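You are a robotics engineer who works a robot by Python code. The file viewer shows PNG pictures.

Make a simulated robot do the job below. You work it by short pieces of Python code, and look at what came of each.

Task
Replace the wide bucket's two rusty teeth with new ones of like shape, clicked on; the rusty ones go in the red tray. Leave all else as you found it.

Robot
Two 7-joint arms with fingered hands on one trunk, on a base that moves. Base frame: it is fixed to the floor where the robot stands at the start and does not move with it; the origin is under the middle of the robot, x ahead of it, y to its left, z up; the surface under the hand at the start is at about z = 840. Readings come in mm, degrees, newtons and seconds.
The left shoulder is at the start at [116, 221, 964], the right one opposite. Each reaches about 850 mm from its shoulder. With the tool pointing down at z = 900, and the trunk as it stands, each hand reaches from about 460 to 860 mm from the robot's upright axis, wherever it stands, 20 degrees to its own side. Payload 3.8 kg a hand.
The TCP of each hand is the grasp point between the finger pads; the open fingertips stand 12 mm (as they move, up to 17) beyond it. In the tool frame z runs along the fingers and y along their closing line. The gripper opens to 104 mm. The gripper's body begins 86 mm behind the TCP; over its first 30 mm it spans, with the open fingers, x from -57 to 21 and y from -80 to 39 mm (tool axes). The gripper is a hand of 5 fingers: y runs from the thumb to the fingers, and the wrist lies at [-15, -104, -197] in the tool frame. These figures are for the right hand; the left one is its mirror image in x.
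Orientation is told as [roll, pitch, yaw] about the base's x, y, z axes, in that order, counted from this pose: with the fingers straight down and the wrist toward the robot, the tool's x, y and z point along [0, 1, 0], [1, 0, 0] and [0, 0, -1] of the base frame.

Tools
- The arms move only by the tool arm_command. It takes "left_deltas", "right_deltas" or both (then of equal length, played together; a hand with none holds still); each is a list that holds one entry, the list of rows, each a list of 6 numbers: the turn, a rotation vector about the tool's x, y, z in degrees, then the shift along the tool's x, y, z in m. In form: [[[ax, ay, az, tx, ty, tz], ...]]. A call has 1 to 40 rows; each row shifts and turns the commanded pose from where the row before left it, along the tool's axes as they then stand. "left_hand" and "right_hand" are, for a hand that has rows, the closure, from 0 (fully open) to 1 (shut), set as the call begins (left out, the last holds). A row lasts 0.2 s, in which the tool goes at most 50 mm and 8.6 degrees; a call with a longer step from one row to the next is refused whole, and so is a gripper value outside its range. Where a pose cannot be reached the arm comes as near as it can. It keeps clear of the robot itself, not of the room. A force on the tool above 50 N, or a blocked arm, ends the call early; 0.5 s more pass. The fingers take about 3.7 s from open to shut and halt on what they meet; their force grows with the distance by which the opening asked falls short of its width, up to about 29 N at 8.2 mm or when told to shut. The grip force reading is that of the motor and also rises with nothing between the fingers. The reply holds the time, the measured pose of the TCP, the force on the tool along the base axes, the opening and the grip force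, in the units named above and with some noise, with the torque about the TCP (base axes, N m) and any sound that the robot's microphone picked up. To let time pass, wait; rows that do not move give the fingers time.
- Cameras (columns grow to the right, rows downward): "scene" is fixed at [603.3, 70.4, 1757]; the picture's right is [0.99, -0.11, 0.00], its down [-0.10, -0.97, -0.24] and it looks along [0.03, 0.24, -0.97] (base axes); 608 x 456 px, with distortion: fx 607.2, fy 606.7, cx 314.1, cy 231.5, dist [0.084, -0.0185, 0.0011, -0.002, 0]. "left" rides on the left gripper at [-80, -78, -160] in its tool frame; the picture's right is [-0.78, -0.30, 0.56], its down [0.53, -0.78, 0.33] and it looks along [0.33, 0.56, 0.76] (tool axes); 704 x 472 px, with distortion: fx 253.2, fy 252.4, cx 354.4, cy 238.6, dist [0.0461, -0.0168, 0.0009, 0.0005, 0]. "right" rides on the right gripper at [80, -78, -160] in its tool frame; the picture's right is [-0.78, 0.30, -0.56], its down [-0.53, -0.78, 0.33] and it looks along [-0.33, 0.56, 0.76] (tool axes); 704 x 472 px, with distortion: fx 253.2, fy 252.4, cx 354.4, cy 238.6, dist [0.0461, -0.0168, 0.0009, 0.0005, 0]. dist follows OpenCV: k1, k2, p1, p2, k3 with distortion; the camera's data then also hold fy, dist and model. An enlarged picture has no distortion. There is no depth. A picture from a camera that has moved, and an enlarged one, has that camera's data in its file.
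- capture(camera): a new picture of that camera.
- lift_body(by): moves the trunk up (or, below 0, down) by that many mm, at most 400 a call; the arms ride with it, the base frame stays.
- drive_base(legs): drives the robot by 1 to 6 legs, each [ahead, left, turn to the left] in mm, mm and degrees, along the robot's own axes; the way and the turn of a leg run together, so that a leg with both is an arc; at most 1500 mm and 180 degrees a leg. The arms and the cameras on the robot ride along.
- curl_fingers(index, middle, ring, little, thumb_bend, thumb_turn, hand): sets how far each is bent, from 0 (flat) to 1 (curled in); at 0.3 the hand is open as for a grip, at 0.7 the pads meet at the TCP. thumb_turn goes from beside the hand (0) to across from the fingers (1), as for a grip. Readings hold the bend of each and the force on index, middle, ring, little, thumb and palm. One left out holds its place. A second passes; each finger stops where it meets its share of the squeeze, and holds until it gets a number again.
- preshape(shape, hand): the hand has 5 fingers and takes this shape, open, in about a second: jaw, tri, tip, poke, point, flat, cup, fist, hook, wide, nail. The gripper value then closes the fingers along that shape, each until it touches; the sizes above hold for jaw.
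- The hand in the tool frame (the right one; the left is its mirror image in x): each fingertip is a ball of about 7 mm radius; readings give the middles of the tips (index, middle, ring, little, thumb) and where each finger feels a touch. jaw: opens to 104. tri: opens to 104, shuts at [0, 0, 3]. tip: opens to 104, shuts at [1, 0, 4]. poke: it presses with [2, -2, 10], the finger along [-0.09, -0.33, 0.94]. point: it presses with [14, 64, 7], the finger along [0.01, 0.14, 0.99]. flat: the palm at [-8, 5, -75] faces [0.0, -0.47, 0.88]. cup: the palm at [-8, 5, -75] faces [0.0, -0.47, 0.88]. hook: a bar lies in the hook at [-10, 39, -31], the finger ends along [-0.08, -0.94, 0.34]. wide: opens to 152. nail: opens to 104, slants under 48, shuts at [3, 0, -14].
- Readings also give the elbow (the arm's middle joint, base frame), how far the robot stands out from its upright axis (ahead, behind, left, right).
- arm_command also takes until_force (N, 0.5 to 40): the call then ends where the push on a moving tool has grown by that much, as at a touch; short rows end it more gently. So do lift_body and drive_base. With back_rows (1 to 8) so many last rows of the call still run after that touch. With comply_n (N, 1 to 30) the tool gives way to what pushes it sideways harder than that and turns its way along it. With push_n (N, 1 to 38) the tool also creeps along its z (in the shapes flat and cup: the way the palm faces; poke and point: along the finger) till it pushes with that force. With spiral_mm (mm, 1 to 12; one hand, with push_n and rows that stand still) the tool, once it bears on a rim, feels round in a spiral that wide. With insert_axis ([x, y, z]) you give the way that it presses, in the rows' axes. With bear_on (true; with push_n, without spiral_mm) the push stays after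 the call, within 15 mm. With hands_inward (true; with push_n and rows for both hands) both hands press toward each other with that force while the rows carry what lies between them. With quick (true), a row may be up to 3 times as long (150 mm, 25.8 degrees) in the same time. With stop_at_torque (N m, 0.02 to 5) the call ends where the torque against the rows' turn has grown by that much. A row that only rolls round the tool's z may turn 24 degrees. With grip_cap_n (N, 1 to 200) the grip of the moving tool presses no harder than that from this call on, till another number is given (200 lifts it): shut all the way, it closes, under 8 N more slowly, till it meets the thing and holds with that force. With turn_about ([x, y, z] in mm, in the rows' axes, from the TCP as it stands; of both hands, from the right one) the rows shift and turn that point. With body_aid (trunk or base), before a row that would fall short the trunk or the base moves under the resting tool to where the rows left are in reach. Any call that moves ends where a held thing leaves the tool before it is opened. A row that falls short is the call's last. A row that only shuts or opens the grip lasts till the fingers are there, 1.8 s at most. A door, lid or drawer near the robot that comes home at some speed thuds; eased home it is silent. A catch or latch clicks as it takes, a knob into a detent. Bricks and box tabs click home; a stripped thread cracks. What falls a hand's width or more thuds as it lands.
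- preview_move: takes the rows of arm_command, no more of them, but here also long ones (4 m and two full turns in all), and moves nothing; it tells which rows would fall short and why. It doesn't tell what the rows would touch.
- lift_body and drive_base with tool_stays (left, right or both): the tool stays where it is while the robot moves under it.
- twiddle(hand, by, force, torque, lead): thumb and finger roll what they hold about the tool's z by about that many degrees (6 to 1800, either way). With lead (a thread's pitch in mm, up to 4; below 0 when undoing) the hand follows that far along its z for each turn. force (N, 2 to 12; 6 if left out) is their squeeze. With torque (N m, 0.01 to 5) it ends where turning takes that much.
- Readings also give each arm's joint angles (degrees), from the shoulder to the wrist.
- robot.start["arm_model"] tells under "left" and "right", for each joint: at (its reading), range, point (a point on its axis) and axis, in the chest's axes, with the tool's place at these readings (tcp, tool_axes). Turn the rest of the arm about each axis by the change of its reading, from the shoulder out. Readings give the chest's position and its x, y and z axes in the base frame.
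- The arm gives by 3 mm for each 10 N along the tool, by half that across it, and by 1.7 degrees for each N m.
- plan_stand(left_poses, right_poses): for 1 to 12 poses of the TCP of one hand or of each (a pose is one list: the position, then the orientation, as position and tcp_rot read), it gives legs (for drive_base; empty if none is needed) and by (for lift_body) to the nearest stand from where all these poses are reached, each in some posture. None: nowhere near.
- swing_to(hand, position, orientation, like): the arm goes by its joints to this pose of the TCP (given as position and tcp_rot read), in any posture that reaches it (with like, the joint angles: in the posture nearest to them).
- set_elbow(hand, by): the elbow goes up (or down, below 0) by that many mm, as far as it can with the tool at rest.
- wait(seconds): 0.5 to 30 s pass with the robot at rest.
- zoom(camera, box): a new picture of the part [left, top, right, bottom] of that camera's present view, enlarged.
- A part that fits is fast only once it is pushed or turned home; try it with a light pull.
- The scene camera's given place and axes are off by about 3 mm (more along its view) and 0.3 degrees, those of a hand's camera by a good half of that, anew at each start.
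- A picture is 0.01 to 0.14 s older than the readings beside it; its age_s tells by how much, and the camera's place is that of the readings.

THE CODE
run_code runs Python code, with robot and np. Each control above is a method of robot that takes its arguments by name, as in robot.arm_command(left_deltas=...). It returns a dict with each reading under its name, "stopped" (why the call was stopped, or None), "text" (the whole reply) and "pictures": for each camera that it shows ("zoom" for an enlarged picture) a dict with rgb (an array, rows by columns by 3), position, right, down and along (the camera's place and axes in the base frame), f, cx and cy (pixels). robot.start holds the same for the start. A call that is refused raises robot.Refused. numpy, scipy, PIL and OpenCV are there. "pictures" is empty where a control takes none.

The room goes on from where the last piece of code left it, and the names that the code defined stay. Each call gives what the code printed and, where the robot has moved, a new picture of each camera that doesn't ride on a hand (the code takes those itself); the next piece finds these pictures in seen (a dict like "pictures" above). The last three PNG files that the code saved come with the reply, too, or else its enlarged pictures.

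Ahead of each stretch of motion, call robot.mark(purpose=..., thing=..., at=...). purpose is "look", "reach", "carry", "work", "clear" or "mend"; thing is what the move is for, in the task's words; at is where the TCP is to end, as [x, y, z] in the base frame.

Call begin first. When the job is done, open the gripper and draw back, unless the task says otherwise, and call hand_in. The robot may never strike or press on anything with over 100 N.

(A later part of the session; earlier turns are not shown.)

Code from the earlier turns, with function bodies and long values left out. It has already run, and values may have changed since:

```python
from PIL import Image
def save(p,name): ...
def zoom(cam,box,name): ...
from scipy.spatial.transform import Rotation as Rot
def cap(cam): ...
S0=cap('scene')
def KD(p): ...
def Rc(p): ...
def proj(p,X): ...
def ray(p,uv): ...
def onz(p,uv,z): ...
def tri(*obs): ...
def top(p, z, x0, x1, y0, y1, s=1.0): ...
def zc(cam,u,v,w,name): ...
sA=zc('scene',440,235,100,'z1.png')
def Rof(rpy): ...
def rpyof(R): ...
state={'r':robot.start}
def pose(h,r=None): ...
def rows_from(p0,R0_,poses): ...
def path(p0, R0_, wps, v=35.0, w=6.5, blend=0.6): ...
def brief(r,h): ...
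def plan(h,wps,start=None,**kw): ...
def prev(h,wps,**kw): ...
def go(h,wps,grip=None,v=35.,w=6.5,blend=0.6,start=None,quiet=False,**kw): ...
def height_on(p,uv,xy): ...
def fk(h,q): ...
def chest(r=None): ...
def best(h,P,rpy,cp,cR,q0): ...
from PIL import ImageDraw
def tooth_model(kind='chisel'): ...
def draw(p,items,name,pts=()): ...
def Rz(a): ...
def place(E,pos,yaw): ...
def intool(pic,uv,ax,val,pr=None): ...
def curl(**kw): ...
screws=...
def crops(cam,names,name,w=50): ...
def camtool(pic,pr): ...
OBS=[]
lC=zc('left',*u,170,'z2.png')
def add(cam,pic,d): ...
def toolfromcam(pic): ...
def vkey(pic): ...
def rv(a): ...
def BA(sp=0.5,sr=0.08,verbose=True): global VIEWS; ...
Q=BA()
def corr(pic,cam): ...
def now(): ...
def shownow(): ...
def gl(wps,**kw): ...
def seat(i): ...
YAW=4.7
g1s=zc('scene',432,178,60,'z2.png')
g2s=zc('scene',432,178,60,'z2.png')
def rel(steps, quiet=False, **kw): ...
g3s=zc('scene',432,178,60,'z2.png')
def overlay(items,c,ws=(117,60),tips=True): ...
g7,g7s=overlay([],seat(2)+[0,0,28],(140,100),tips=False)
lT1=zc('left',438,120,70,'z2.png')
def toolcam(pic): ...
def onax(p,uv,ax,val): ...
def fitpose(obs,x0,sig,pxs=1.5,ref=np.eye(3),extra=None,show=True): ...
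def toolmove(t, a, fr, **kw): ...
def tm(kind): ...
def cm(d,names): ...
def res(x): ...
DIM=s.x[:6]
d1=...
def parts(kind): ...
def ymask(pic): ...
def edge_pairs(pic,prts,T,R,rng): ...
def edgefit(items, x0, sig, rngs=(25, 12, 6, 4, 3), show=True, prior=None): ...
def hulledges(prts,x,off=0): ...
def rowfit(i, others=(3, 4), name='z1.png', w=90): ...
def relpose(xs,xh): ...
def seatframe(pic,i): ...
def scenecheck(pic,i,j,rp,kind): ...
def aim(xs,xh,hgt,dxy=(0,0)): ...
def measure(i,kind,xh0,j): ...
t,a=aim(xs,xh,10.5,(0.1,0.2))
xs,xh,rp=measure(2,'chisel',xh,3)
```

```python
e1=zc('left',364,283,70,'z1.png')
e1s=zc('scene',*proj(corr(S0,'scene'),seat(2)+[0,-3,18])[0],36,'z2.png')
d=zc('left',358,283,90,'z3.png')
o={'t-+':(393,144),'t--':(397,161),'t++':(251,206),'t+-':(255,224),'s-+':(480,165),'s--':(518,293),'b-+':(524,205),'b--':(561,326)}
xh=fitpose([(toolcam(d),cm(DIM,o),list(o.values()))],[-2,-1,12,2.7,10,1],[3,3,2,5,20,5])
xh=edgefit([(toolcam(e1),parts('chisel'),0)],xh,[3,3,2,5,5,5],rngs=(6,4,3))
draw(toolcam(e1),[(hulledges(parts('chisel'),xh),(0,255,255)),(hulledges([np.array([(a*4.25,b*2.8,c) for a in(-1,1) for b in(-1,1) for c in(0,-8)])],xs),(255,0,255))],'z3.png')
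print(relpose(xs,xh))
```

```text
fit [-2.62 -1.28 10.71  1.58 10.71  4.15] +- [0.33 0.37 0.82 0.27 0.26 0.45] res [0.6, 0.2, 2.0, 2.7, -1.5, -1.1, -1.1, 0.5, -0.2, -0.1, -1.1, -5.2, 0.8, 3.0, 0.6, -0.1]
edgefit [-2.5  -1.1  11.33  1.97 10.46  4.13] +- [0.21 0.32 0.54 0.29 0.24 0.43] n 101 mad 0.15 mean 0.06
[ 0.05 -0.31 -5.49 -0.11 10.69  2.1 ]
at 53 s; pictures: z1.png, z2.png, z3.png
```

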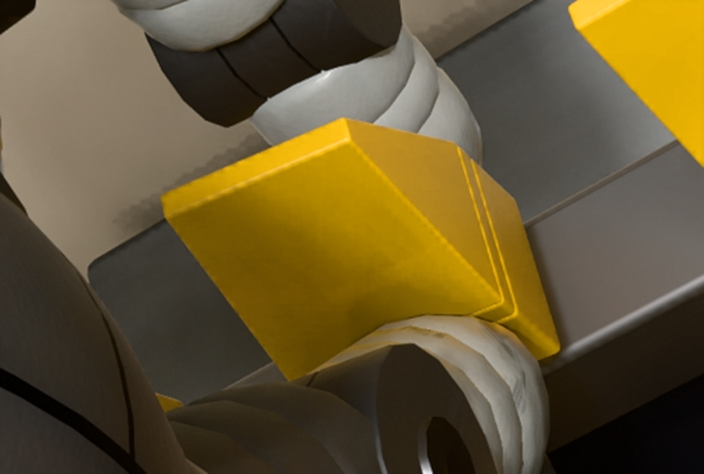

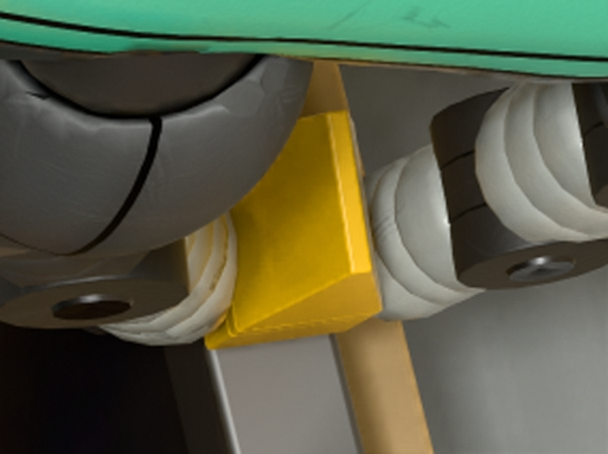

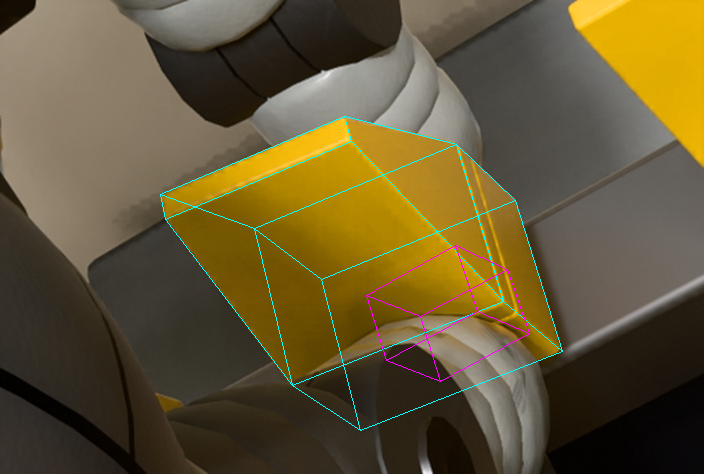

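```python
def inframe(pic,x):
    p=dict(pic);R=rv(x[3:]);p['position']=R.T@(p['position']-x[:3])
    for k in('right','down','along'):p[k]=R.T@p[k]
    return p
xs1=np.array([0.52,-3.8,40.31,2.96,0.09,-1.89]);pp=inframe(toolcam(d1),xs1)
print([onz(pp,u,0) for u in [(625,381),(606,337),(565,418)]])
for h in (5.5,6,7,8,9):print(h,[onz(pp,u,-h) for u in [(588,367),(571,323),(528,405)]])
Image.fromarray(d1['rgb'].astype(np.uint8)).crop((490,290,666,440)).resize((880,750),Image.BICUBIC).save('z1.png')
Image.fromarray(g7s['rgb'].astype(np.uint8)).crop((240,220,330,300)).resize((720,640),Image.BICUBIC).save('z2.png')
a=np.hstack([np.array(Image.fromarray(g['rgb'].astype(np.uint8)).crop((190,160,390,380)).resize((400,440),Image.BICUBIC)) for g in (g1s,g2s,g3s)])
Image.fromarray(a).save('z3.png')
print(state['r']['text'])
```

```text
[array([-4.04, -2.43,  0.  ]), array([-4.04,  3.  ,  0.  ]), array([ 4.09, -2.57,  0.  ])]
5.5 [array([-2.85, -1.31, -5.5 ]), array([-3.01,  3.99, -5.5 ]), array([ 5.25, -1.5 , -5.5 ])]
6 [array([-3.05, -1.52, -6.  ]), array([-3.2 ,  3.76, -6.  ]), array([ 5.03, -1.72, -6.  ])]
7 [array([-3.44, -1.96, -7.  ]), array([-3.59,  3.29, -7.  ]), array([ 4.6 , -2.15, -7.  ])]
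8 [array([-3.82, -2.4 , -8.  ]), array([-3.98,  2.83, -8.  ]), array([ 4.17, -2.59, -8.  ])]
9 [array([-4.21, -2.84, -9.  ]), array([-4.37,  2.36, -9.  ]), array([ 3.74, -3.03, -9.  ])]
time: 53.4
left_position: [791.0, 321.4, 962.2]
left_tcp_rot: [0.1, -2.4, 6.3]
left_contact_force: [1.5, 3.2, 2.7]
left_moment: [0.04, -0.01, 0.04]
left_grip_width: 8.0
left_grip_force: 13.8
left_shape: tip
left_bend: [0.66, 1.0, 1.0, 1.0, 0.66, 1.0]
left_finger forces: [15.4, 0.1, 0.1, 0.0, 13.4, 0.0]
left_fingertips: [[-5.6, 9.7, 5.0], [9.0, -1.7, -58.8], [25.1, -4.2, -64.9], [36.8, -4.8, -71.7], [-3.3, -10.9, 2.5]]
left_touch: [[-5.9, 6.2, 3.9], -, -, -, [-3.9, -5.8, 2.9]]
left_joint angles: [122.5, 50.4, -72.3, 76.1, 69.8, -82.5, 29.6]
left_elbow: [400.0, 427.0, 1010.3]
right_position: [582.0, -378.1, 1152.2]
right_tcp_rot: [0.0, -0.1, -30.1]
right_contact_force: [0.2, -0.5, -1.0]
right_moment: [0.02, 0.02, -0.01]
right_grip_width: 103.6
right_grip_force: 0.0
right_shape: jaw
right_bend: [0.3, 0.3, 0.3, 0.3, 0.3, 0.97]
right_finger forces: [0.1, 0.1, 0.0, 0.0, 0.1, 0.1]
right_fingertips: [[5.9, 58.8, 2.8], [-10.6, 58.9, 3.7], [-27.6, 59.6, -0.3], [-43.3, 57.3, -18.2], [-0.7, -58.9, 1.8]]
right_joint angles: [165.7, 59.8, -89.9, 86.4, -97.9, 115.6, -133.7]
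right_elbow: [298.1, -457.5, 1098.4]
left joints allow a turn about the tool's z of: [70.0, -90.0]
trunk travel left (down, up): [-70.0, 386.0]
robot x, y, heading: [82.1, 0.8, -0.2]
stands out: [748.0, 360.0, 498.0, 522.0]
chest position: [162.2, 0.1, 977.1]
chest axes: [[0.9259, 0.0009, -0.3778], [-0.0012, 1.0, -0.0005], [0.3778, 0.0009, 0.9259]]
stopped in row 10 (left hand): the force on the tool changed by as much as was asked; the commanded pose now lies on the row's line, as far along as the tool got
at 53 s; pictures: z1.png, z2.png, z3.png
```

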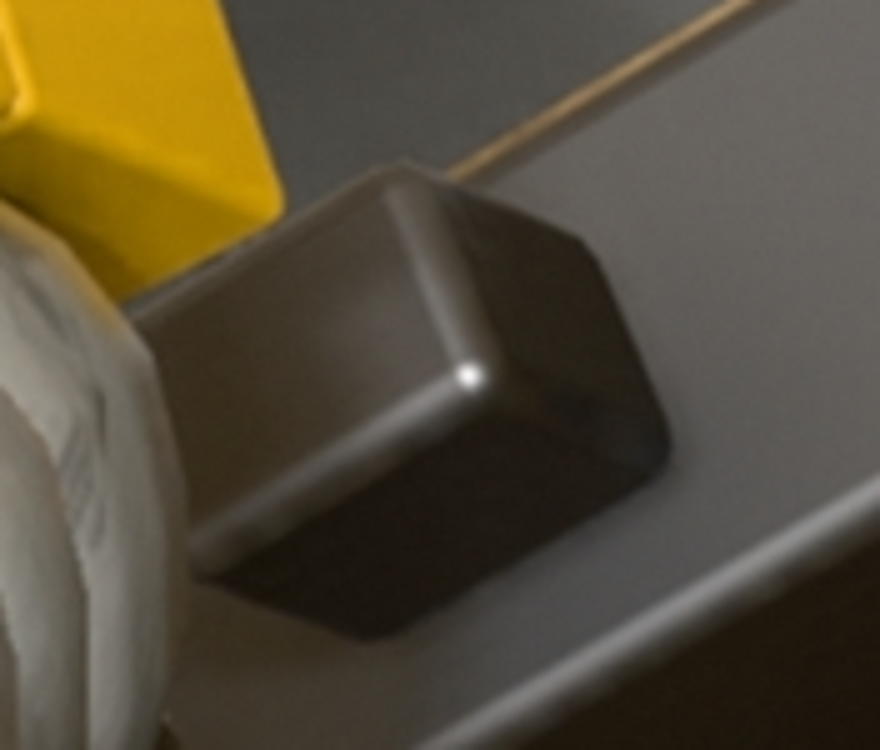

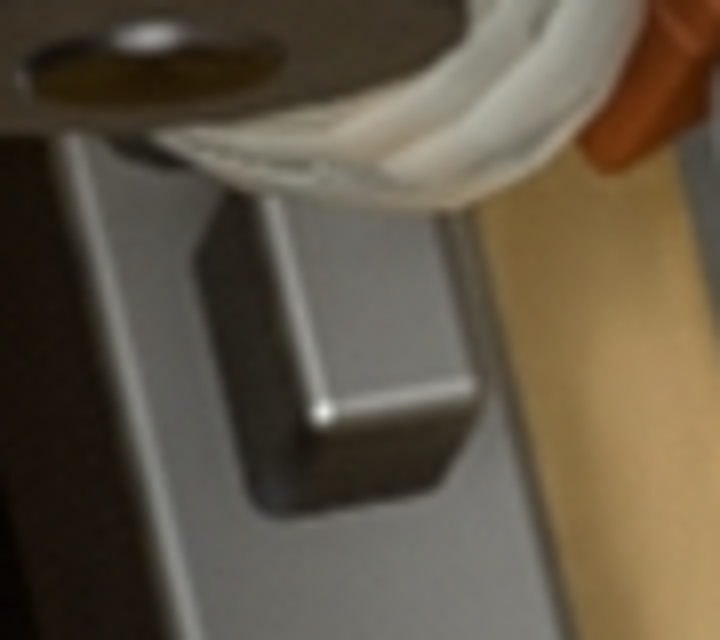

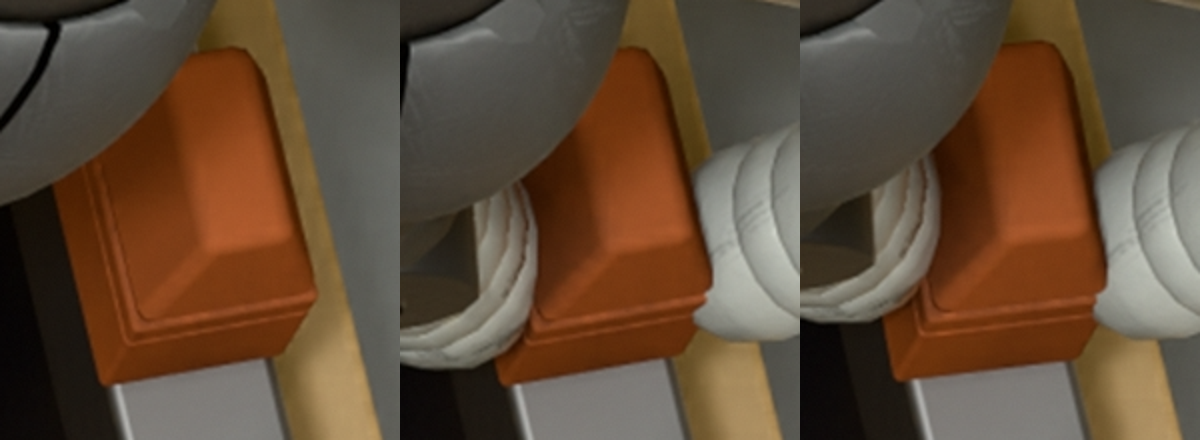

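```python
robot.mark(purpose='mend',thing='new chisel tooth onto its peg',at=(seat(2)+[0,0,17]).tolist())
r=rel([[0,0,0.5]]+[[0,0,0]]*4,left_hand=1.0,grip_cap_n=9)
def heldfit(kind,xh0,pic):
    best=None
    for dx in (-3,0,3):
        for ry in (-8,-4,0,4,8):
            x0=np.array(xh0)+[dx,0,0,0,ry,0]
            try:
                x=edgefit([(pic,parts(kind),0)],x0,[3,3,1.5,5,8,5],rngs=(30,12,6,3),show=False)
                e=edge_pairs(pic,parts(kind),x[:3],rv(x[3:]),2);M,U,N=e
                sc=(np.abs(((proj(pic,M@rv(x[3:]).T+x[:3])-U)*N).sum(1))<1).sum()
            except Exception as ex: continue
            if best is None or sc>best[0]:best=(sc,x)
    print('held',best);return best[1]
def measure(i,kind,xh0,j):
    xs=rowfit(i)
    d=zc('left',358,283,90,'z2.png')
    xh=heldfit(kind,xh0,toolcam(d))
    draw(toolcam(d),[(hulledges(parts(kind),xh),(0,255,255))],'z2.png')
    s=zc('scene',*proj(corr(S0,'scene'),(seat(i)+seat(j))/2+[0,0,22])[0],70,'z3.png')
    rp=relpose(xs,xh)
    try: scenecheck(s,i,j,rp,kind)
    except Exception as ex: print('hand cam',rp,'scene: no fit')
    return xs,xh,rp
xs,xh,rp=measure(2,'chisel',[-1.5,-1,11.5,2,5,2],3)
```

```text
t 54.5 stopped None
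  left position [790.7, 319.1, 961.5]
  left tcp_rot [0.2, -2.3, 6.1]
  left contact_force [0.7, -0.3, 0.8]
  left moment [-0.05, 0.02, -0.07]
  left grip_width 8.0
  left grip_force 9.4
  left finger forces [10.1, 0.0, 0.1, 0.0, 8.8, 0.0]
  left fingertips [[-1.4, 11.2, 3.6], [9.0, -1.7, -58.8], [25.1, -4.2, -64.9], [36.8, -4.8, -71.7], [-2.0, -11.9, 3.3]]
  left joint angles [122.5, 50.2, -72.3, 76.0, 70.0, -82.4, 29.4]
  left elbow [400.0, 427.0, 1010.3]
  left_mean force [1.11, 1.42, 1.05]
  left_touch [[-1.3, 6.0, 3.5], None, None, None, [-2.5, -5.8, 2.9]]
  right_mean force [0.05, 0.32, 0.16]
  left joints allow a turn about the tool's z of [70.0, -90.0]
  robot x, y, heading [82.0, 0.8, -0.2]
  chest position [162.4, -0.3, 977.2]
  cam-pose [791.29 318.34 961.06] [-0.01 -2.25  6.19]  fk [790.92 318.33 962.15]
seat by readings [-0.62 -0.89 15.21  2.25 -0.02  1.49]
edgefit [-0.59 -1.08 16.59  2.14 -0.18  1.55] +- [0.04 0.1  0.19 0.11 0.09 0.08] n 199 mad 0.27 mean 0.02
held (np.int64(81), array([-0.48, -1.14, 11.7 ,  1.44,  6.52, -1.46]))
hand cam [ 0.08 -0.25 -4.89 -0.61  6.65 -3.13]  scene [ 0.04 -0.13 -4.89 -0.62  6.61 -3.26]  ref shift [-0.01 -0.32 -0.  ]
at 55 s; pictures: scene, z1.png, z2.png, z3.png
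```

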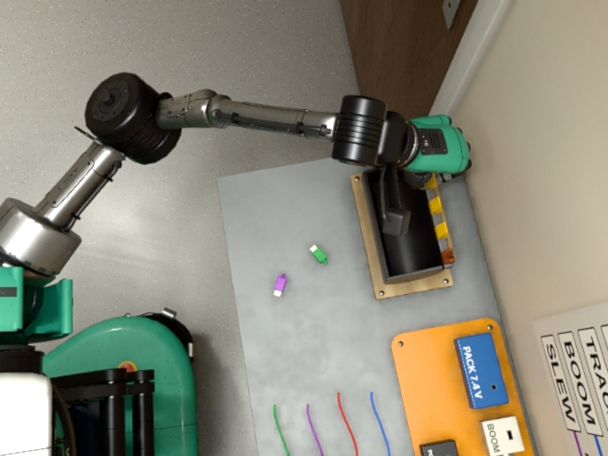

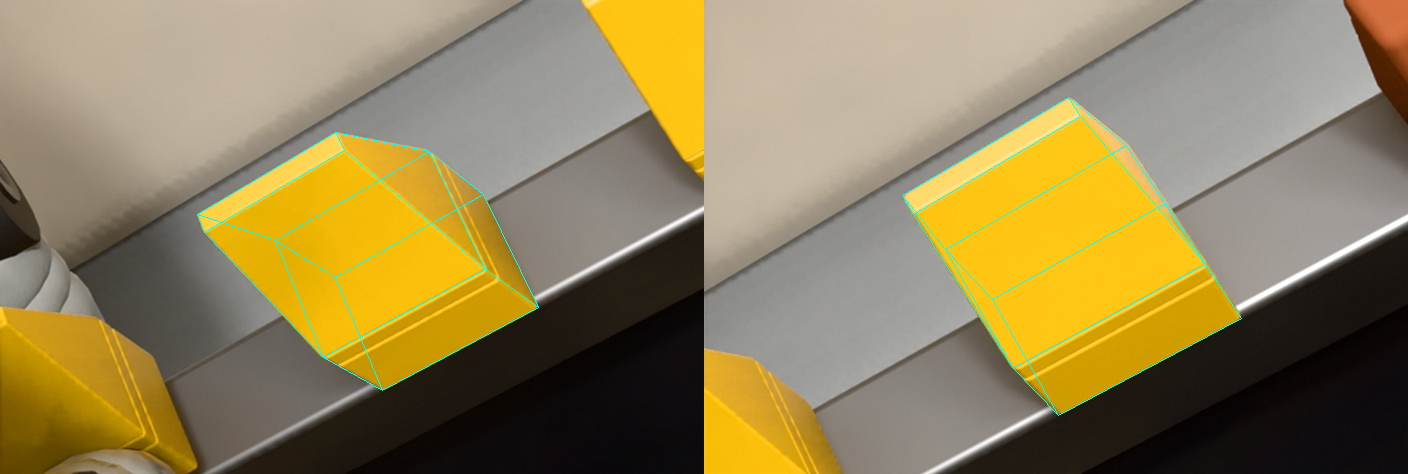

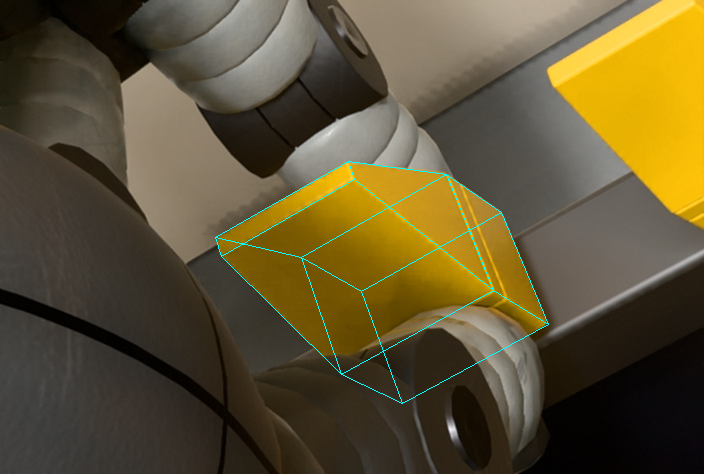

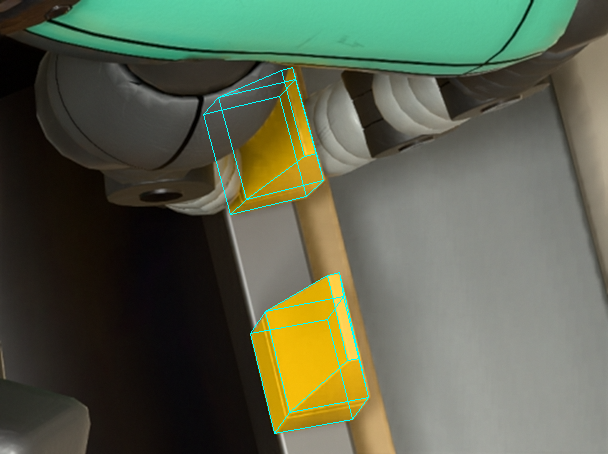

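```python
t,a=aim(xs,xh,4.9,(0.05,0.0));print(t,a)
r=toolmove(t,a,[(.2,.2),(.5,.5),(.8,.8),(1,1),(1,1),(1,1)])
xs,xh,rp=measure(2,'chisel',xh,3)
```

```text
[1.27 0.47 0.15] [ 0.78 -6.75  2.88]
t 55.8 stopped None
  left position [791.1, 319.7, 961.2]
  left tcp_rot [-6.5, -1.8, 3.0]
  left contact_force [1.3, 1.6, 0.8]
  left moment [0.03, 0.01, -0.02]
  left grip_width 7.3
  left grip_force 8.7
  left finger forces [9.4, 0.0, 0.1, 0.0, 8.5, 0.0]
  left fingertips [[-1.4, 11.2, 3.6], [9.0, -1.7, -58.8], [25.1, -4.2, -64.9], [36.8, -4.8, -71.7], [-2.0, -11.9, 3.3]]
  left joint angles [120.2, 51.8, -69.0, 73.9, 76.3, -79.6, 25.6]
  left elbow [394.8, 434.2, 1000.2]
  left_mean force [0.59, 0.57, 0.59]
  left_touch [[-1.1, 6.1, 4.4], None, None, None, [-0.9, -7.2, 2.5]]
  right_mean force [0.04, -0.26, 0.01]
  left joints allow a turn about the tool's z of [60.0, -90.0]
  robot x, y, heading [82.0, 0.8, -0.2]
  chest position [162.3, -0.0, 977.2]
  cam-pose [790.56 319.41 960.85] [-6.62 -1.89  3.1 ]  fk [790.79 319.14 961.19]
seat by readings [-0.01 -0.09 15.14  1.79  6.65 -1.71]
edgefit [ 0.39 -1.26 15.44  1.64  6.74 -1.78] +- [0.03 0.11 0.17 0.16 0.1  0.09] n 155 mad 0.18 mean 0.1
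held (np.int64(78), array([-0.1 , -1.1 , 11.96,  0.47,  7.24, -4.12]))
hand cam [-0.08  0.05 -3.52 -1.03  0.45 -2.41]  scene [ 0.01  0.14 -3.52 -1.07  0.36 -2.59]  ref shift [-0.03 -0.4   0.  ]
at 56 s; pictures: scene, z1.png, z2.png, z3.png
```

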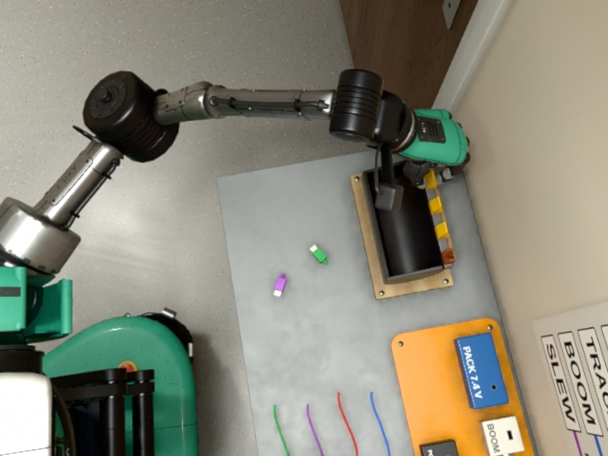

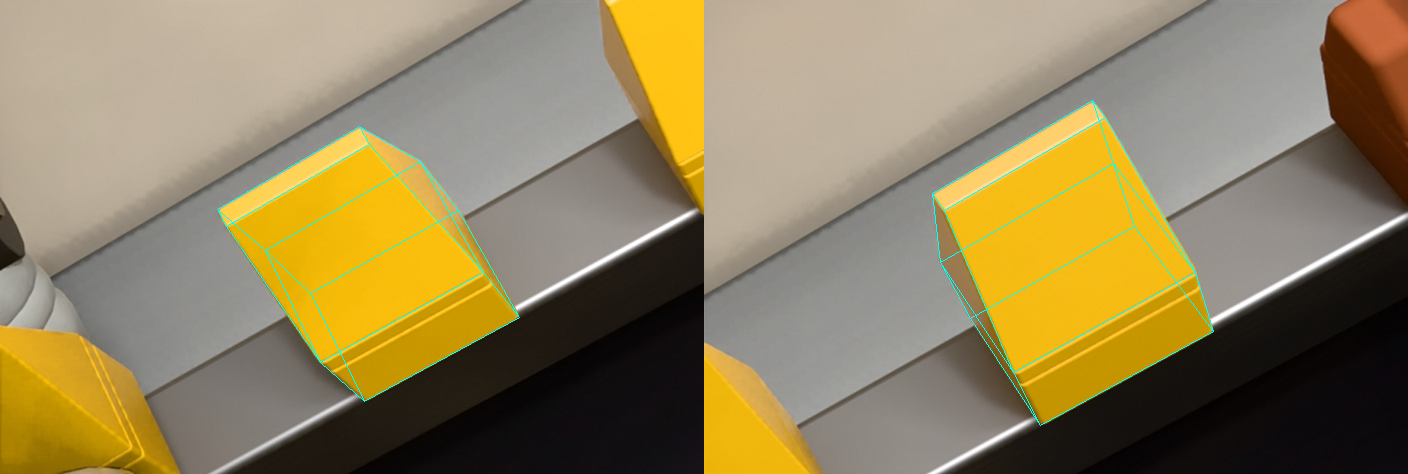

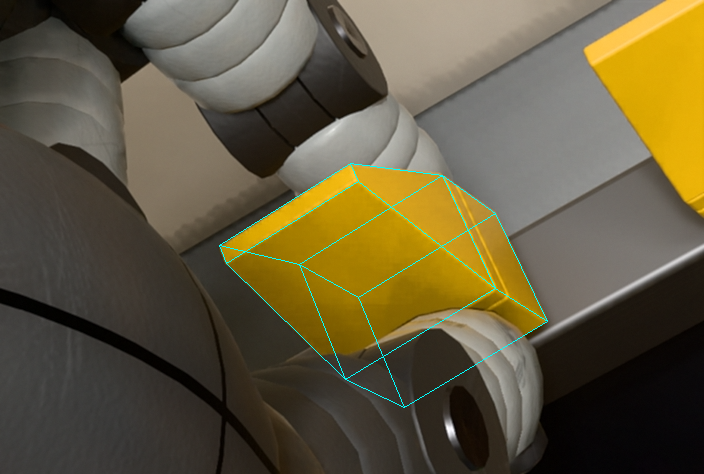

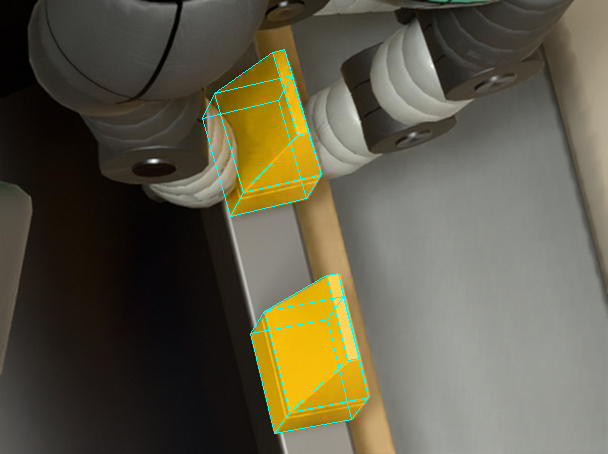

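```python
robot.mark(purpose='work',thing='new chisel tooth onto its peg',at=(seat(2)+[0,1,11]).tolist())
r=rel([[0.3,0.2,-1]]+[[0,0,-1]]*8,until_force=11,grip_cap_n=10)
xs,xh,rp=measure(2,'chisel',xh,3)
```

```text
t 57.9 stopped None
  left position [791.9, 319.9, 956.8]
  left tcp_rot [-6.6, -2.2, 3.1]
  left contact_force [0.7, 1.1, 6.0]
  left moment [0.0, 0.01, 0.02]
  left grip_width 7.4
  left grip_force 10.4
  left finger forces [11.3, 0.0, 0.1, 0.1, 11.1, 0.0]
  left fingertips [[-2.1, 10.9, 4.0], [9.0, -1.7, -58.8], [25.1, -4.2, -64.9], [36.8, -4.8, -71.7], [-0.2, -12.0, 2.9]]
  left joint angles [119.4, 52.3, -68.9, 74.6, 76.0, -78.8, 25.9]
  left elbow [397.4, 433.3, 999.6]
  left_touch [[-2.7, 7.1, 3.6], None, None, None, [-0.8, -7.4, 2.8]]
  left joints allow a turn about the tool's z of [60.0, -90.0]
  robot x, y, heading [82.1, 0.9, -0.2]
  chest position [161.8, 0.7, 978.0]
  heard snap
  cam-pose [789.98 320.7  956.29] [-6.65 -2.13  3.18]  fk [791.25 320.65 957.31]
seat by readings [-1.83  0.52 10.78  2.04  6.67 -1.64]
edgefit [-0.39 -1.16 11.05  1.84  6.77 -1.66] +- [0.03 0.11 0.17 0.14 0.1  0.09] n 160 mad 0.18 mean 0.11
held (np.int64(82), array([-0.21, -0.92, 11.51,  1.62,  6.79, -3.95]))
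hand cam [ 0.12  0.26  0.47 -0.08 -0.02 -2.29]  scene [ 0.18  0.21  0.47 -0.06 -0.   -2.23]  ref shift [-0.02 -0.39 -0.  ]
at 58 s; pictures: scene, z1.png, z2.png, z3.png
```

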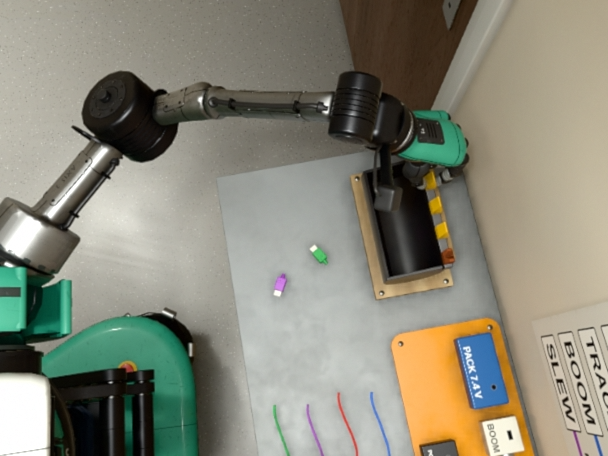

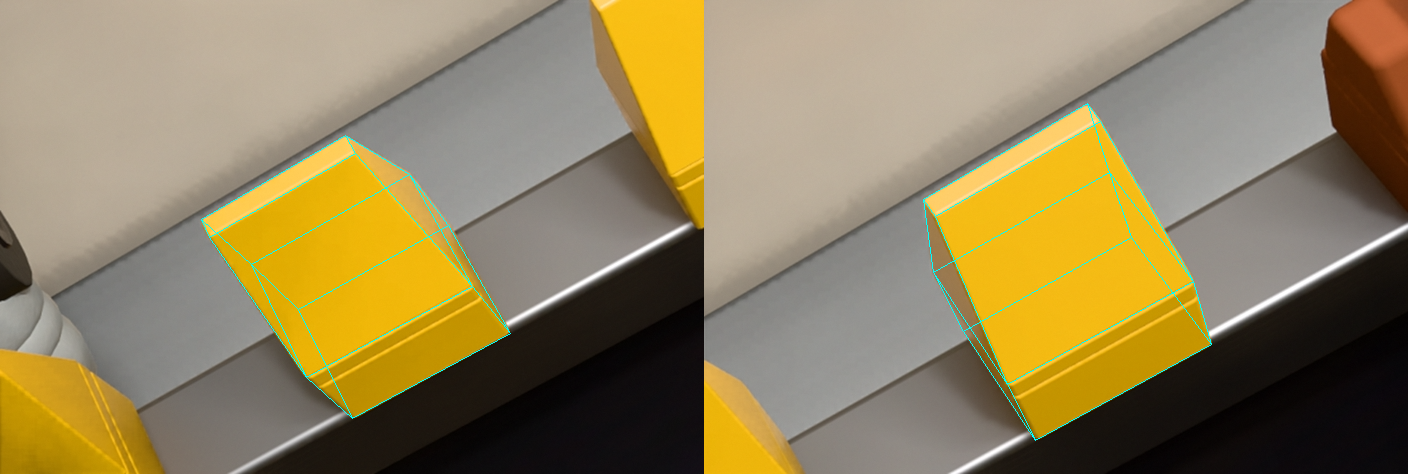

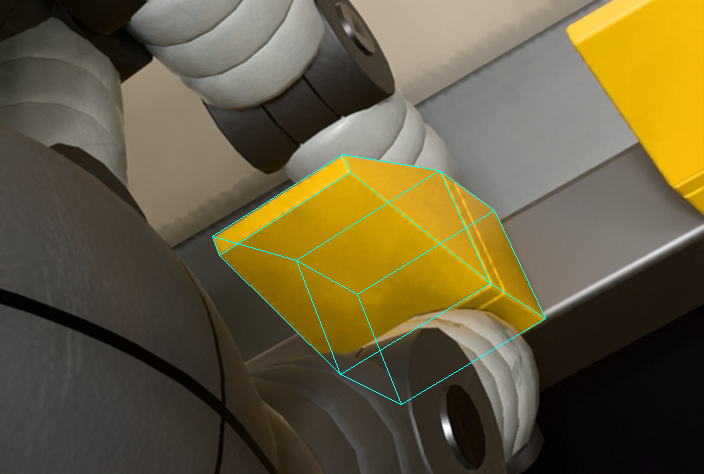

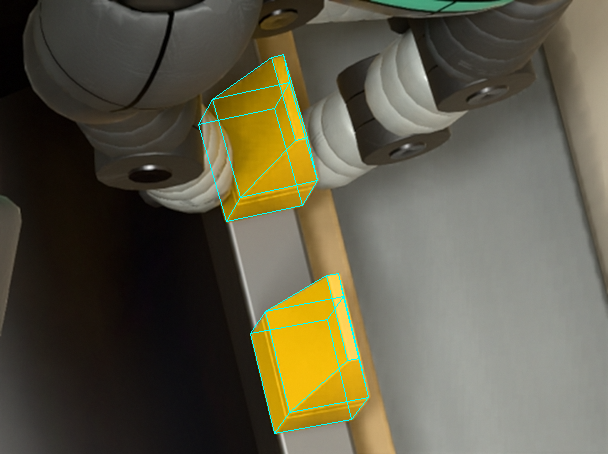

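```python
r=rel([[0,0,1.5]]*3+[[0,0,1]]*2+[[0,0,0]]*3)
xs,xh,rp=measure(2,'chisel',xh,3)
```

```text
t 59.6 stopped None
  left position [792.2, 319.5, 957.4]
  left tcp_rot [-6.5, -1.9, 3.1]
  left contact_force [-0.9, 2.1, -2.1]
  left moment [0.03, 0.01, 0.01]
  left grip_width 7.5
  left grip_force 10.1
  left finger forces [9.9, 0.0, 0.0, 0.0, 10.1, 0.1]
  left fingertips [[-2.1, 10.9, 4.0], [9.0, -1.7, -58.8], [25.1, -4.2, -64.9], [36.8, -4.8, -71.7], [-0.2, -12.0, 2.9]]
  left joint angles [119.6, 52.0, -68.8, 74.3, 76.0, -79.4, 25.8]
  left elbow [394.2, 434.5, 998.2]
  left_mean force [-0.44, 1.62, -0.52]
  left_touch [[-1.6, 6.2, 4.1], None, None, None, [-0.9, -7.0, 3.1]]
  right_mean force [-0.13, -0.12, -0.1]
  left joints allow a turn about the tool's z of [60.0, -90.0]
  robot x, y, heading [82.1, 0.9, -0.2]
  chest position [161.5, 0.2, 977.7]
  cam-pose [790.36 318.95 957.7 ] [-6.56 -1.81  3.15]  fk [790.11 319.57 957.63]
seat by readings [ 0.07  0.25 11.97  1.72  6.58 -1.66]
edgefit [-0.12 -1.29 12.02  1.54  6.67 -1.59] +- [0.03 0.11 0.17 0.14 0.1  0.09] n 161 mad 0.19 mean 0.09
held (np.int64(80), array([ 0.02, -1.23, 12.23,  1.39,  6.82, -3.99]))
hand cam [ 0.1   0.06  0.22 -0.01  0.11 -2.4 ]  scene [ 0.12  0.11  0.22  0.02  0.08 -2.28]  ref shift [-0.02 -0.38 -0.  ]
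at 60 s; pictures: scene, z1.png, z2.png, z3.png
```

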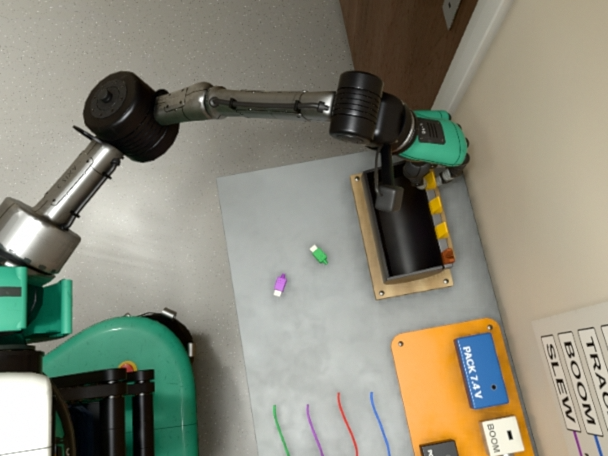

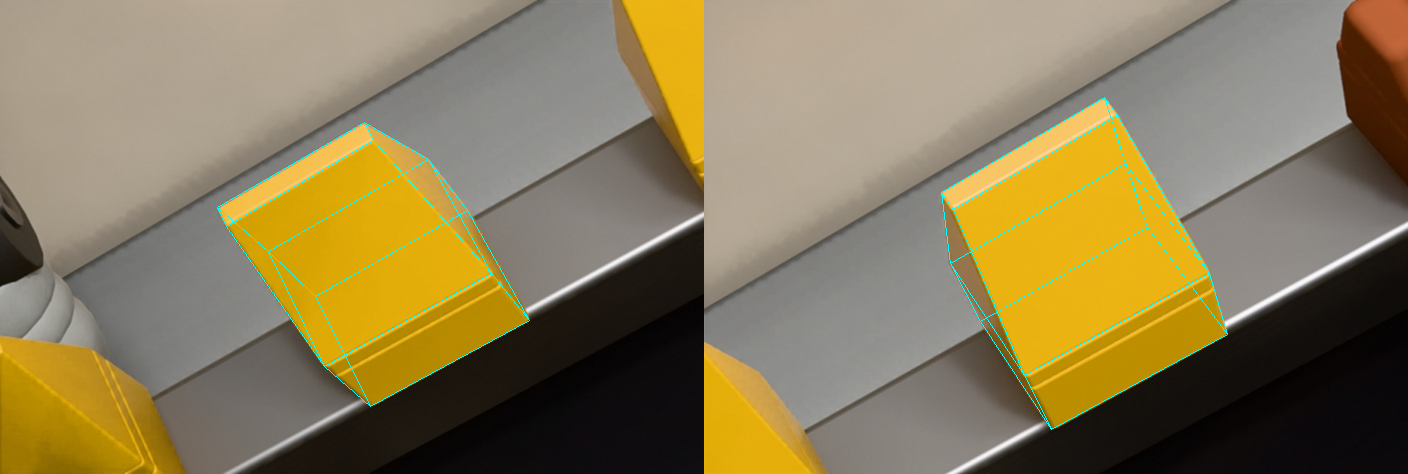

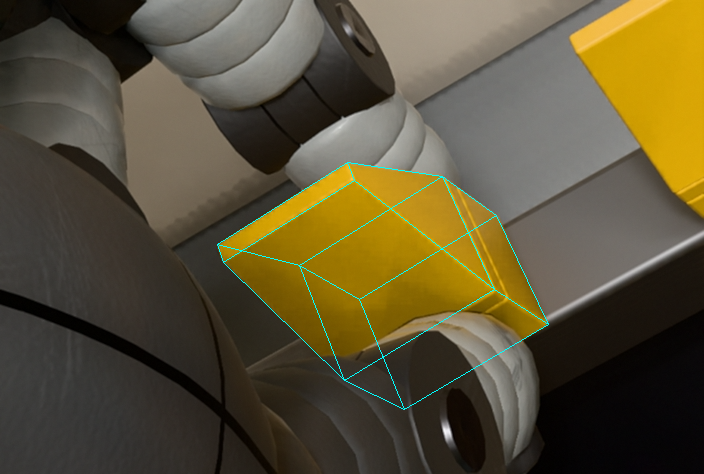

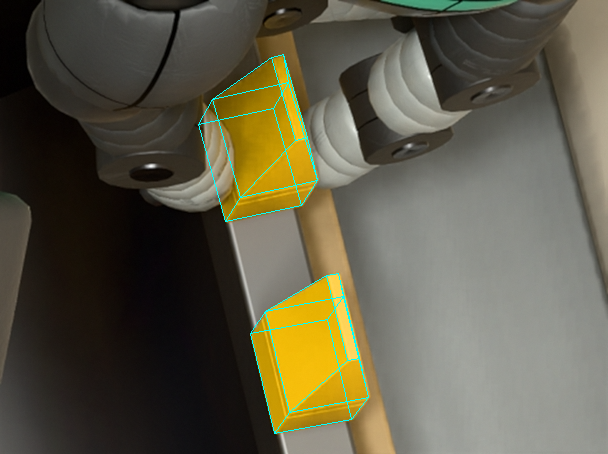

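```python
print('side wall top',tri((corr(lC,'left'),(640,185)),(corr(sA,'scene'),(318,423)))[0]-seat(5))
robot.mark(purpose='clear',thing='new chisel tooth',at=(seat(2)+[0,0,14]).tolist())
r=rel([[0,0,0]]*3,left_hand=0.75)
if max(r['left_finger forces'])<0.8:
    p,R=now()
    tgt=seat(5)+Rz(YAW)@[0.7,0.6,10.5]
    robot.mark(purpose='reach',thing='rusty twin tooth',at=tgt.tolist())
    r=gl([(p+[0,0,32],[-4,-2.3,4],16),(tgt+[0,0,32],[0,-2.5,YAW],28),(tgt,[0,-2.5,YAW],12)])
    xs=rowfit(5)
    f1=zc('left',358,283,110,'z2.png')
    draw(toolcam(f1),[(hulledges(parts('twin')[:1],xs),(0,255,255))],'z2.png',r['left_fingertips'])
    zc('scene',440,235,120,'z3.png')
```

```text
side wall top [ -5.42  -9.66 -13.32]
t 61.5 stopped None
  left position [790.2, 318.4, 959.4]
  left tcp_rot [-6.5, -2.0, 3.0]
  left contact_force [0.5, 0.4, -0.5]
  left moment [0.01, 0.02, -0.02]
  left grip_width 27.5
  left grip_force 0.1
  left finger forces [0.0, 0.0, 0.0, 0.0, 0.0, 0.0]
  left fingertips [[-0.2, 20.0, 4.7], [7.9, -3.9, -49.0], [24.4, -7.4, -55.0], [36.0, -8.1, -62.0], [-0.3, -19.7, 2.7]]
  left joint angles [119.6, 52.0, -68.7, 74.4, 76.0, -79.4, 25.9]
  left elbow [394.2, 434.5, 998.2]
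  left_mean force [-0.31, 0.47, -0.16]
  right_mean force [0.02, 0.14, 0.0]
  left joints allow a turn about the tool's z of [60.0, -90.0]
  robot x, y, heading [82.1, 0.8, -0.2]
  chest position [161.5, -0.2, 977.7]
  cam-pose [790.15 317.78 958.82] [-6.54 -1.87  3.05]  fk [789.99 318.44 958.53]
t 64.1 stopped None
  left position [802.3, 213.5, 955.9]
  left tcp_rot [-0.2, -2.5, 4.9]
  left contact_force [-0.3, 0.0, 0.8]
  left moment [-0.02, -0.01, -0.01]
  left grip_width 27.5
  left grip_force 0.1
  left finger forces [0.0, 0.0, 0.0, 0.1, 0.0, 0.0]
  left fingertips [[-0.2, 20.0, 4.7], [7.8, -3.3, -47.2], [24.4, -7.4, -55.0], [36.0, -8.1, -62.0], [-0.3, -19.7, 2.7]]
  left joint angles [121.9, 39.2, -73.1, 76.7, 66.1, -84.0, 39.7]
  left elbow [437.0, 384.0, 1012.5]
  left joints allow a turn about the tool's z of [80.0, -80.0]
  robot x, y, heading [82.1, 0.8, -0.2]
  chest position [161.4, -0.2, 977.9]
  cam-pose [801.99 213.   955.32] [-0.25 -2.39  5.05]  fk [801.48 212.61 955.65]
seat by readings [-2.85 -2.78  9.41  2.39  0.24  0.35]
edgefit [-3.34 -2.79  9.72  2.39  0.24  0.35] +- [1.09 2.   1.7  0.25 0.25 0.4 ] n 3 mad 1.11 mean -0.28
at 64 s; pictures: scene, z1.png, z2.png, z3.png
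```

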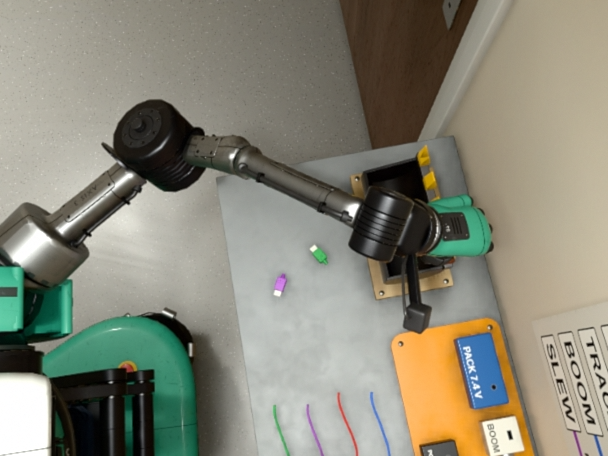

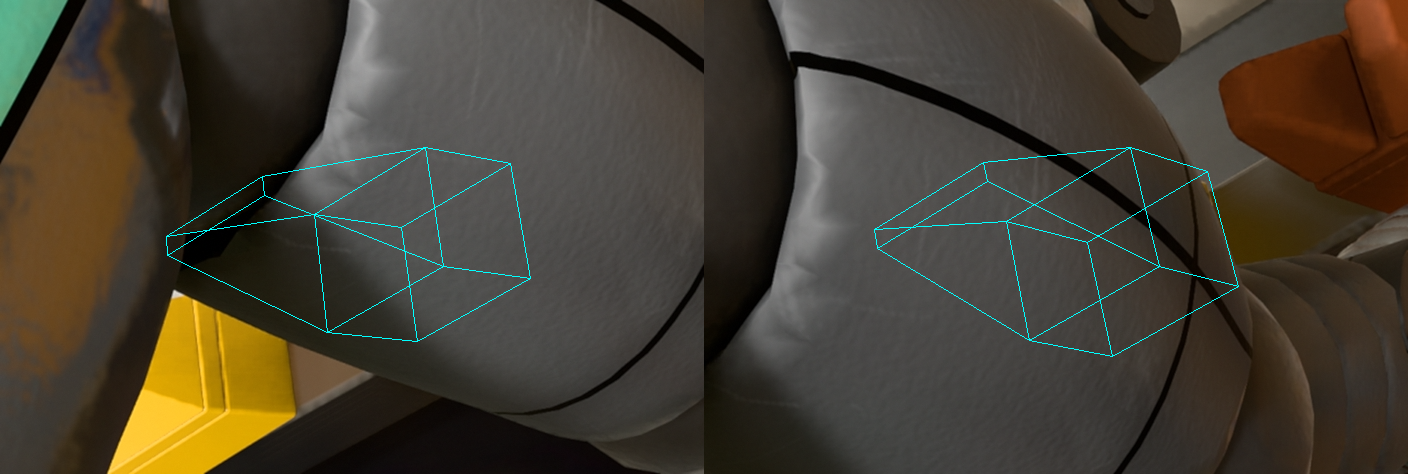

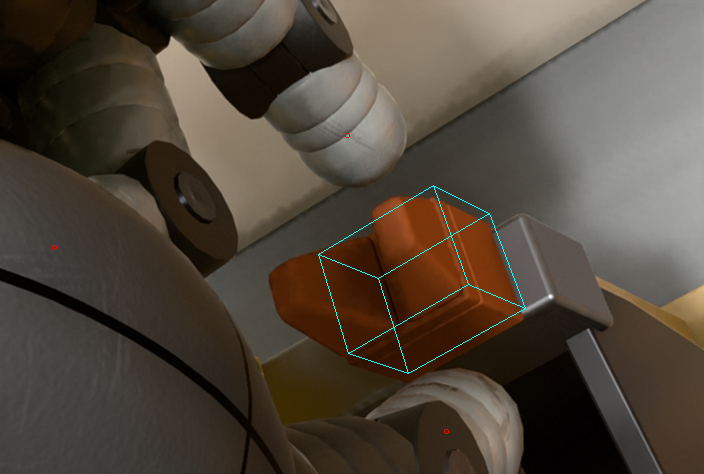

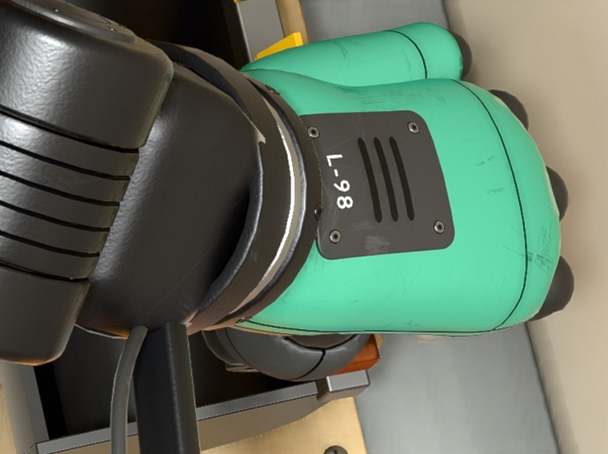

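```python
for k in screws: screws[k]=Q[k].copy()
def crops2(names,name,w=117):
    full=corr(cap('left'),'left');out={};tiles=[]
    for k in names:
        u=proj(full,screws[k])[0]
        if not(5<u[0]<699 and 5<u[1]<467): print(k,'out');continue
        z=zc('left',*u,w,name);out[k]=z
        c=proj(corr(z,'left'),screws[k])[0].round().astype(int);z['off']=c-100
        im=Image.fromarray(z['rgb'].astype(np.uint8)).crop((c[0]-100,c[1]-100,c[0]+100,c[1]+100));ImageDraw.Draw(im).text((2,2),k,fill=(255,0,0));tiles.append(np.array(im))
    Image.fromarray(np.hstack(tiles)).save(name);return out
cL5=crops2(list(screws),'b.png')
f2=zc('left',368,291,60,'z2.png')
L5=cap('left');save(L5,'l.png')
```

```text
at 64 s; pictures: b.png, z2.png, l.png
```

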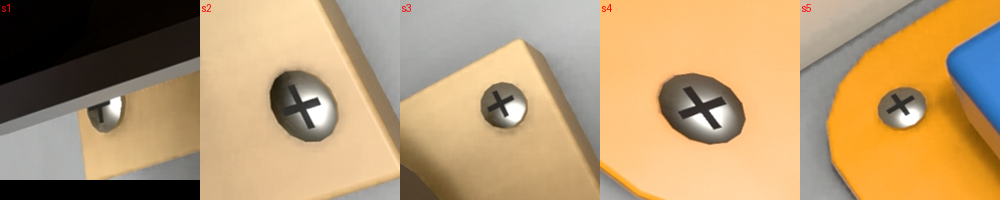

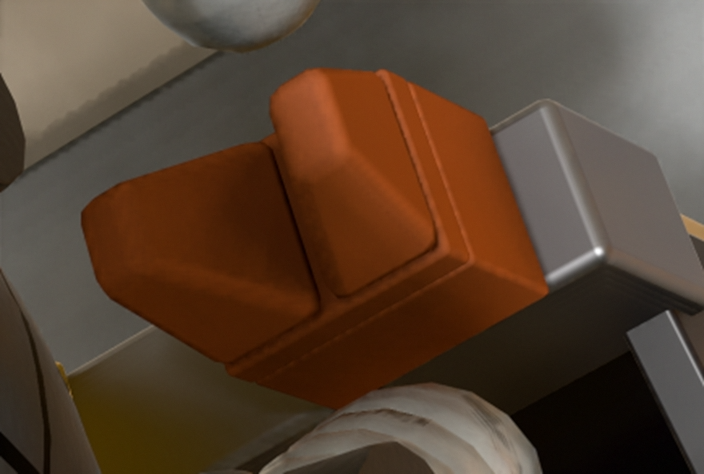

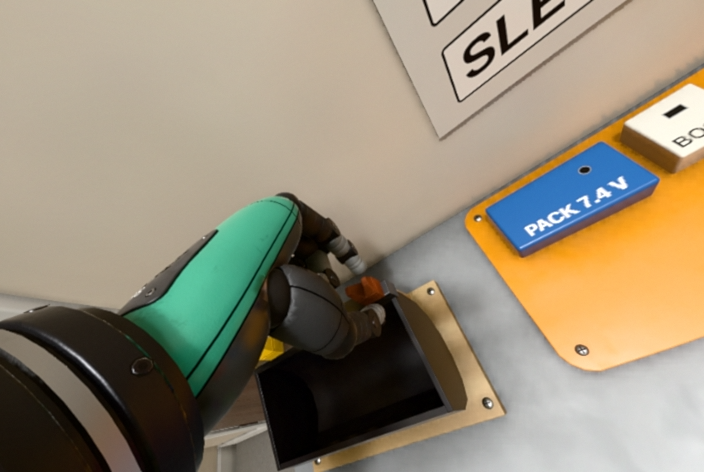

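```python
pk={'s2':(301,106),'s3':(501,103),'s4':(700,107),'s5':(900,104)}
for k,uv in pk.items(): OBS.append(('left',cL5[k],k,cL5[k]['off']+[uv[0]%200,uv[1]]))
add('left',f2,{'t5 bfr':(549,292),'t5 bbr':(487,120)})
add('left',lT1,{'wA':(195,137),'wB':(410,15)})
Qold=Q;Q2=BA(sp=0.8,sr=0.08)
```

```text
scene [ 0.05 -1.13 -5.76 -0.14 -0.1  -0.13] +- [1.83 1.68 1.8  0.11 0.12 0.12]
left [-1.08 -0.74  2.97  0.03 -0.11 -0.06] +- [0.45 0.48 1.15 0.1  0.1  0.11]
right [ 0.32  0.45  1.65 -0.06  0.15  0.02] +- [1.18 1.22 1.65 0.15 0.14 0.13]
row [793.62 281.79 945.55   4.63] +- [0.76 0.7  1.13 0.14]
dim [36.04  8.34  6.25 33.56  6.84] +- [0.07 0.06 0.05 0.15 0.05]
chisel [565.79 106.9  840.74  53.67] +- [0.85 0.77 1.23 0.73]
twin [ 572.24 -244.7   840.77   19.29] +- [0.99 0.99 1.23 0.33]
s1 [701.22 366.38 854.09] +- [0.85 0.84 1.25]
s2 [716.28 183.1  854.09] +- [0.79 0.71 1.25]
s3 [815.14 191.14 854.1 ] +- [0.89 0.76 1.25]
s4 [735.19 106.28 847.93] +- [0.85 0.75 1.31]
s5 [870.12 117.19 847.92] +- [0.97 0.82 1.32]
v0 [ 0.59  0.09  0.01  0.03 -0.05  0.01] +- [0.64 0.59 0.6  0.06 0.07 0.06]
v1 [-0.53 -0.07 -0.43 -0.   -0.01 -0.01] +- [0.56 0.54 0.57 0.06 0.07 0.06]
v2 [-0.33 -0.07 -0.01 -0.03  0.02  0.01] +- [0.73 0.65 0.67 0.07 0.07 0.07]
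v3 [-0.16  0.1  -0.18 -0.    0.01 -0.01] +- [0.73 0.71 0.77 0.07 0.07 0.08]
v4 [ 0.15 -0.34  0.06 -0.03 -0.01  0.  ] +- [0.65 0.66 0.79 0.07 0.07 0.08]
v5 [-0.12  0.05  0.04  0.    0.01 -0.  ] +- [0.65 0.65 0.79 0.07 0.07 0.08]
v6 [ 0.44 -0.11  0.69 -0.01  0.03 -0.01] +- [0.57 0.56 0.56 0.07 0.07 0.07]
v7 [-0.03  0.29 -0.31  0.02 -0.   -0.  ] +- [0.71 0.74 0.71 0.08 0.08 0.08]
rms 0.9079577701814261 tips [[0.4, 0.8], [-0.8, 0.2], [-0.3, -0.8], [-0.0, 0.2], [1.3, 0.4]]
scene t4 tr [344. 208.] [ 4.67 -0.22]
right t4 bfl [333. 267.] [2.36 3.15]
at 64 s; pictures: none, as the robot has not moved
```

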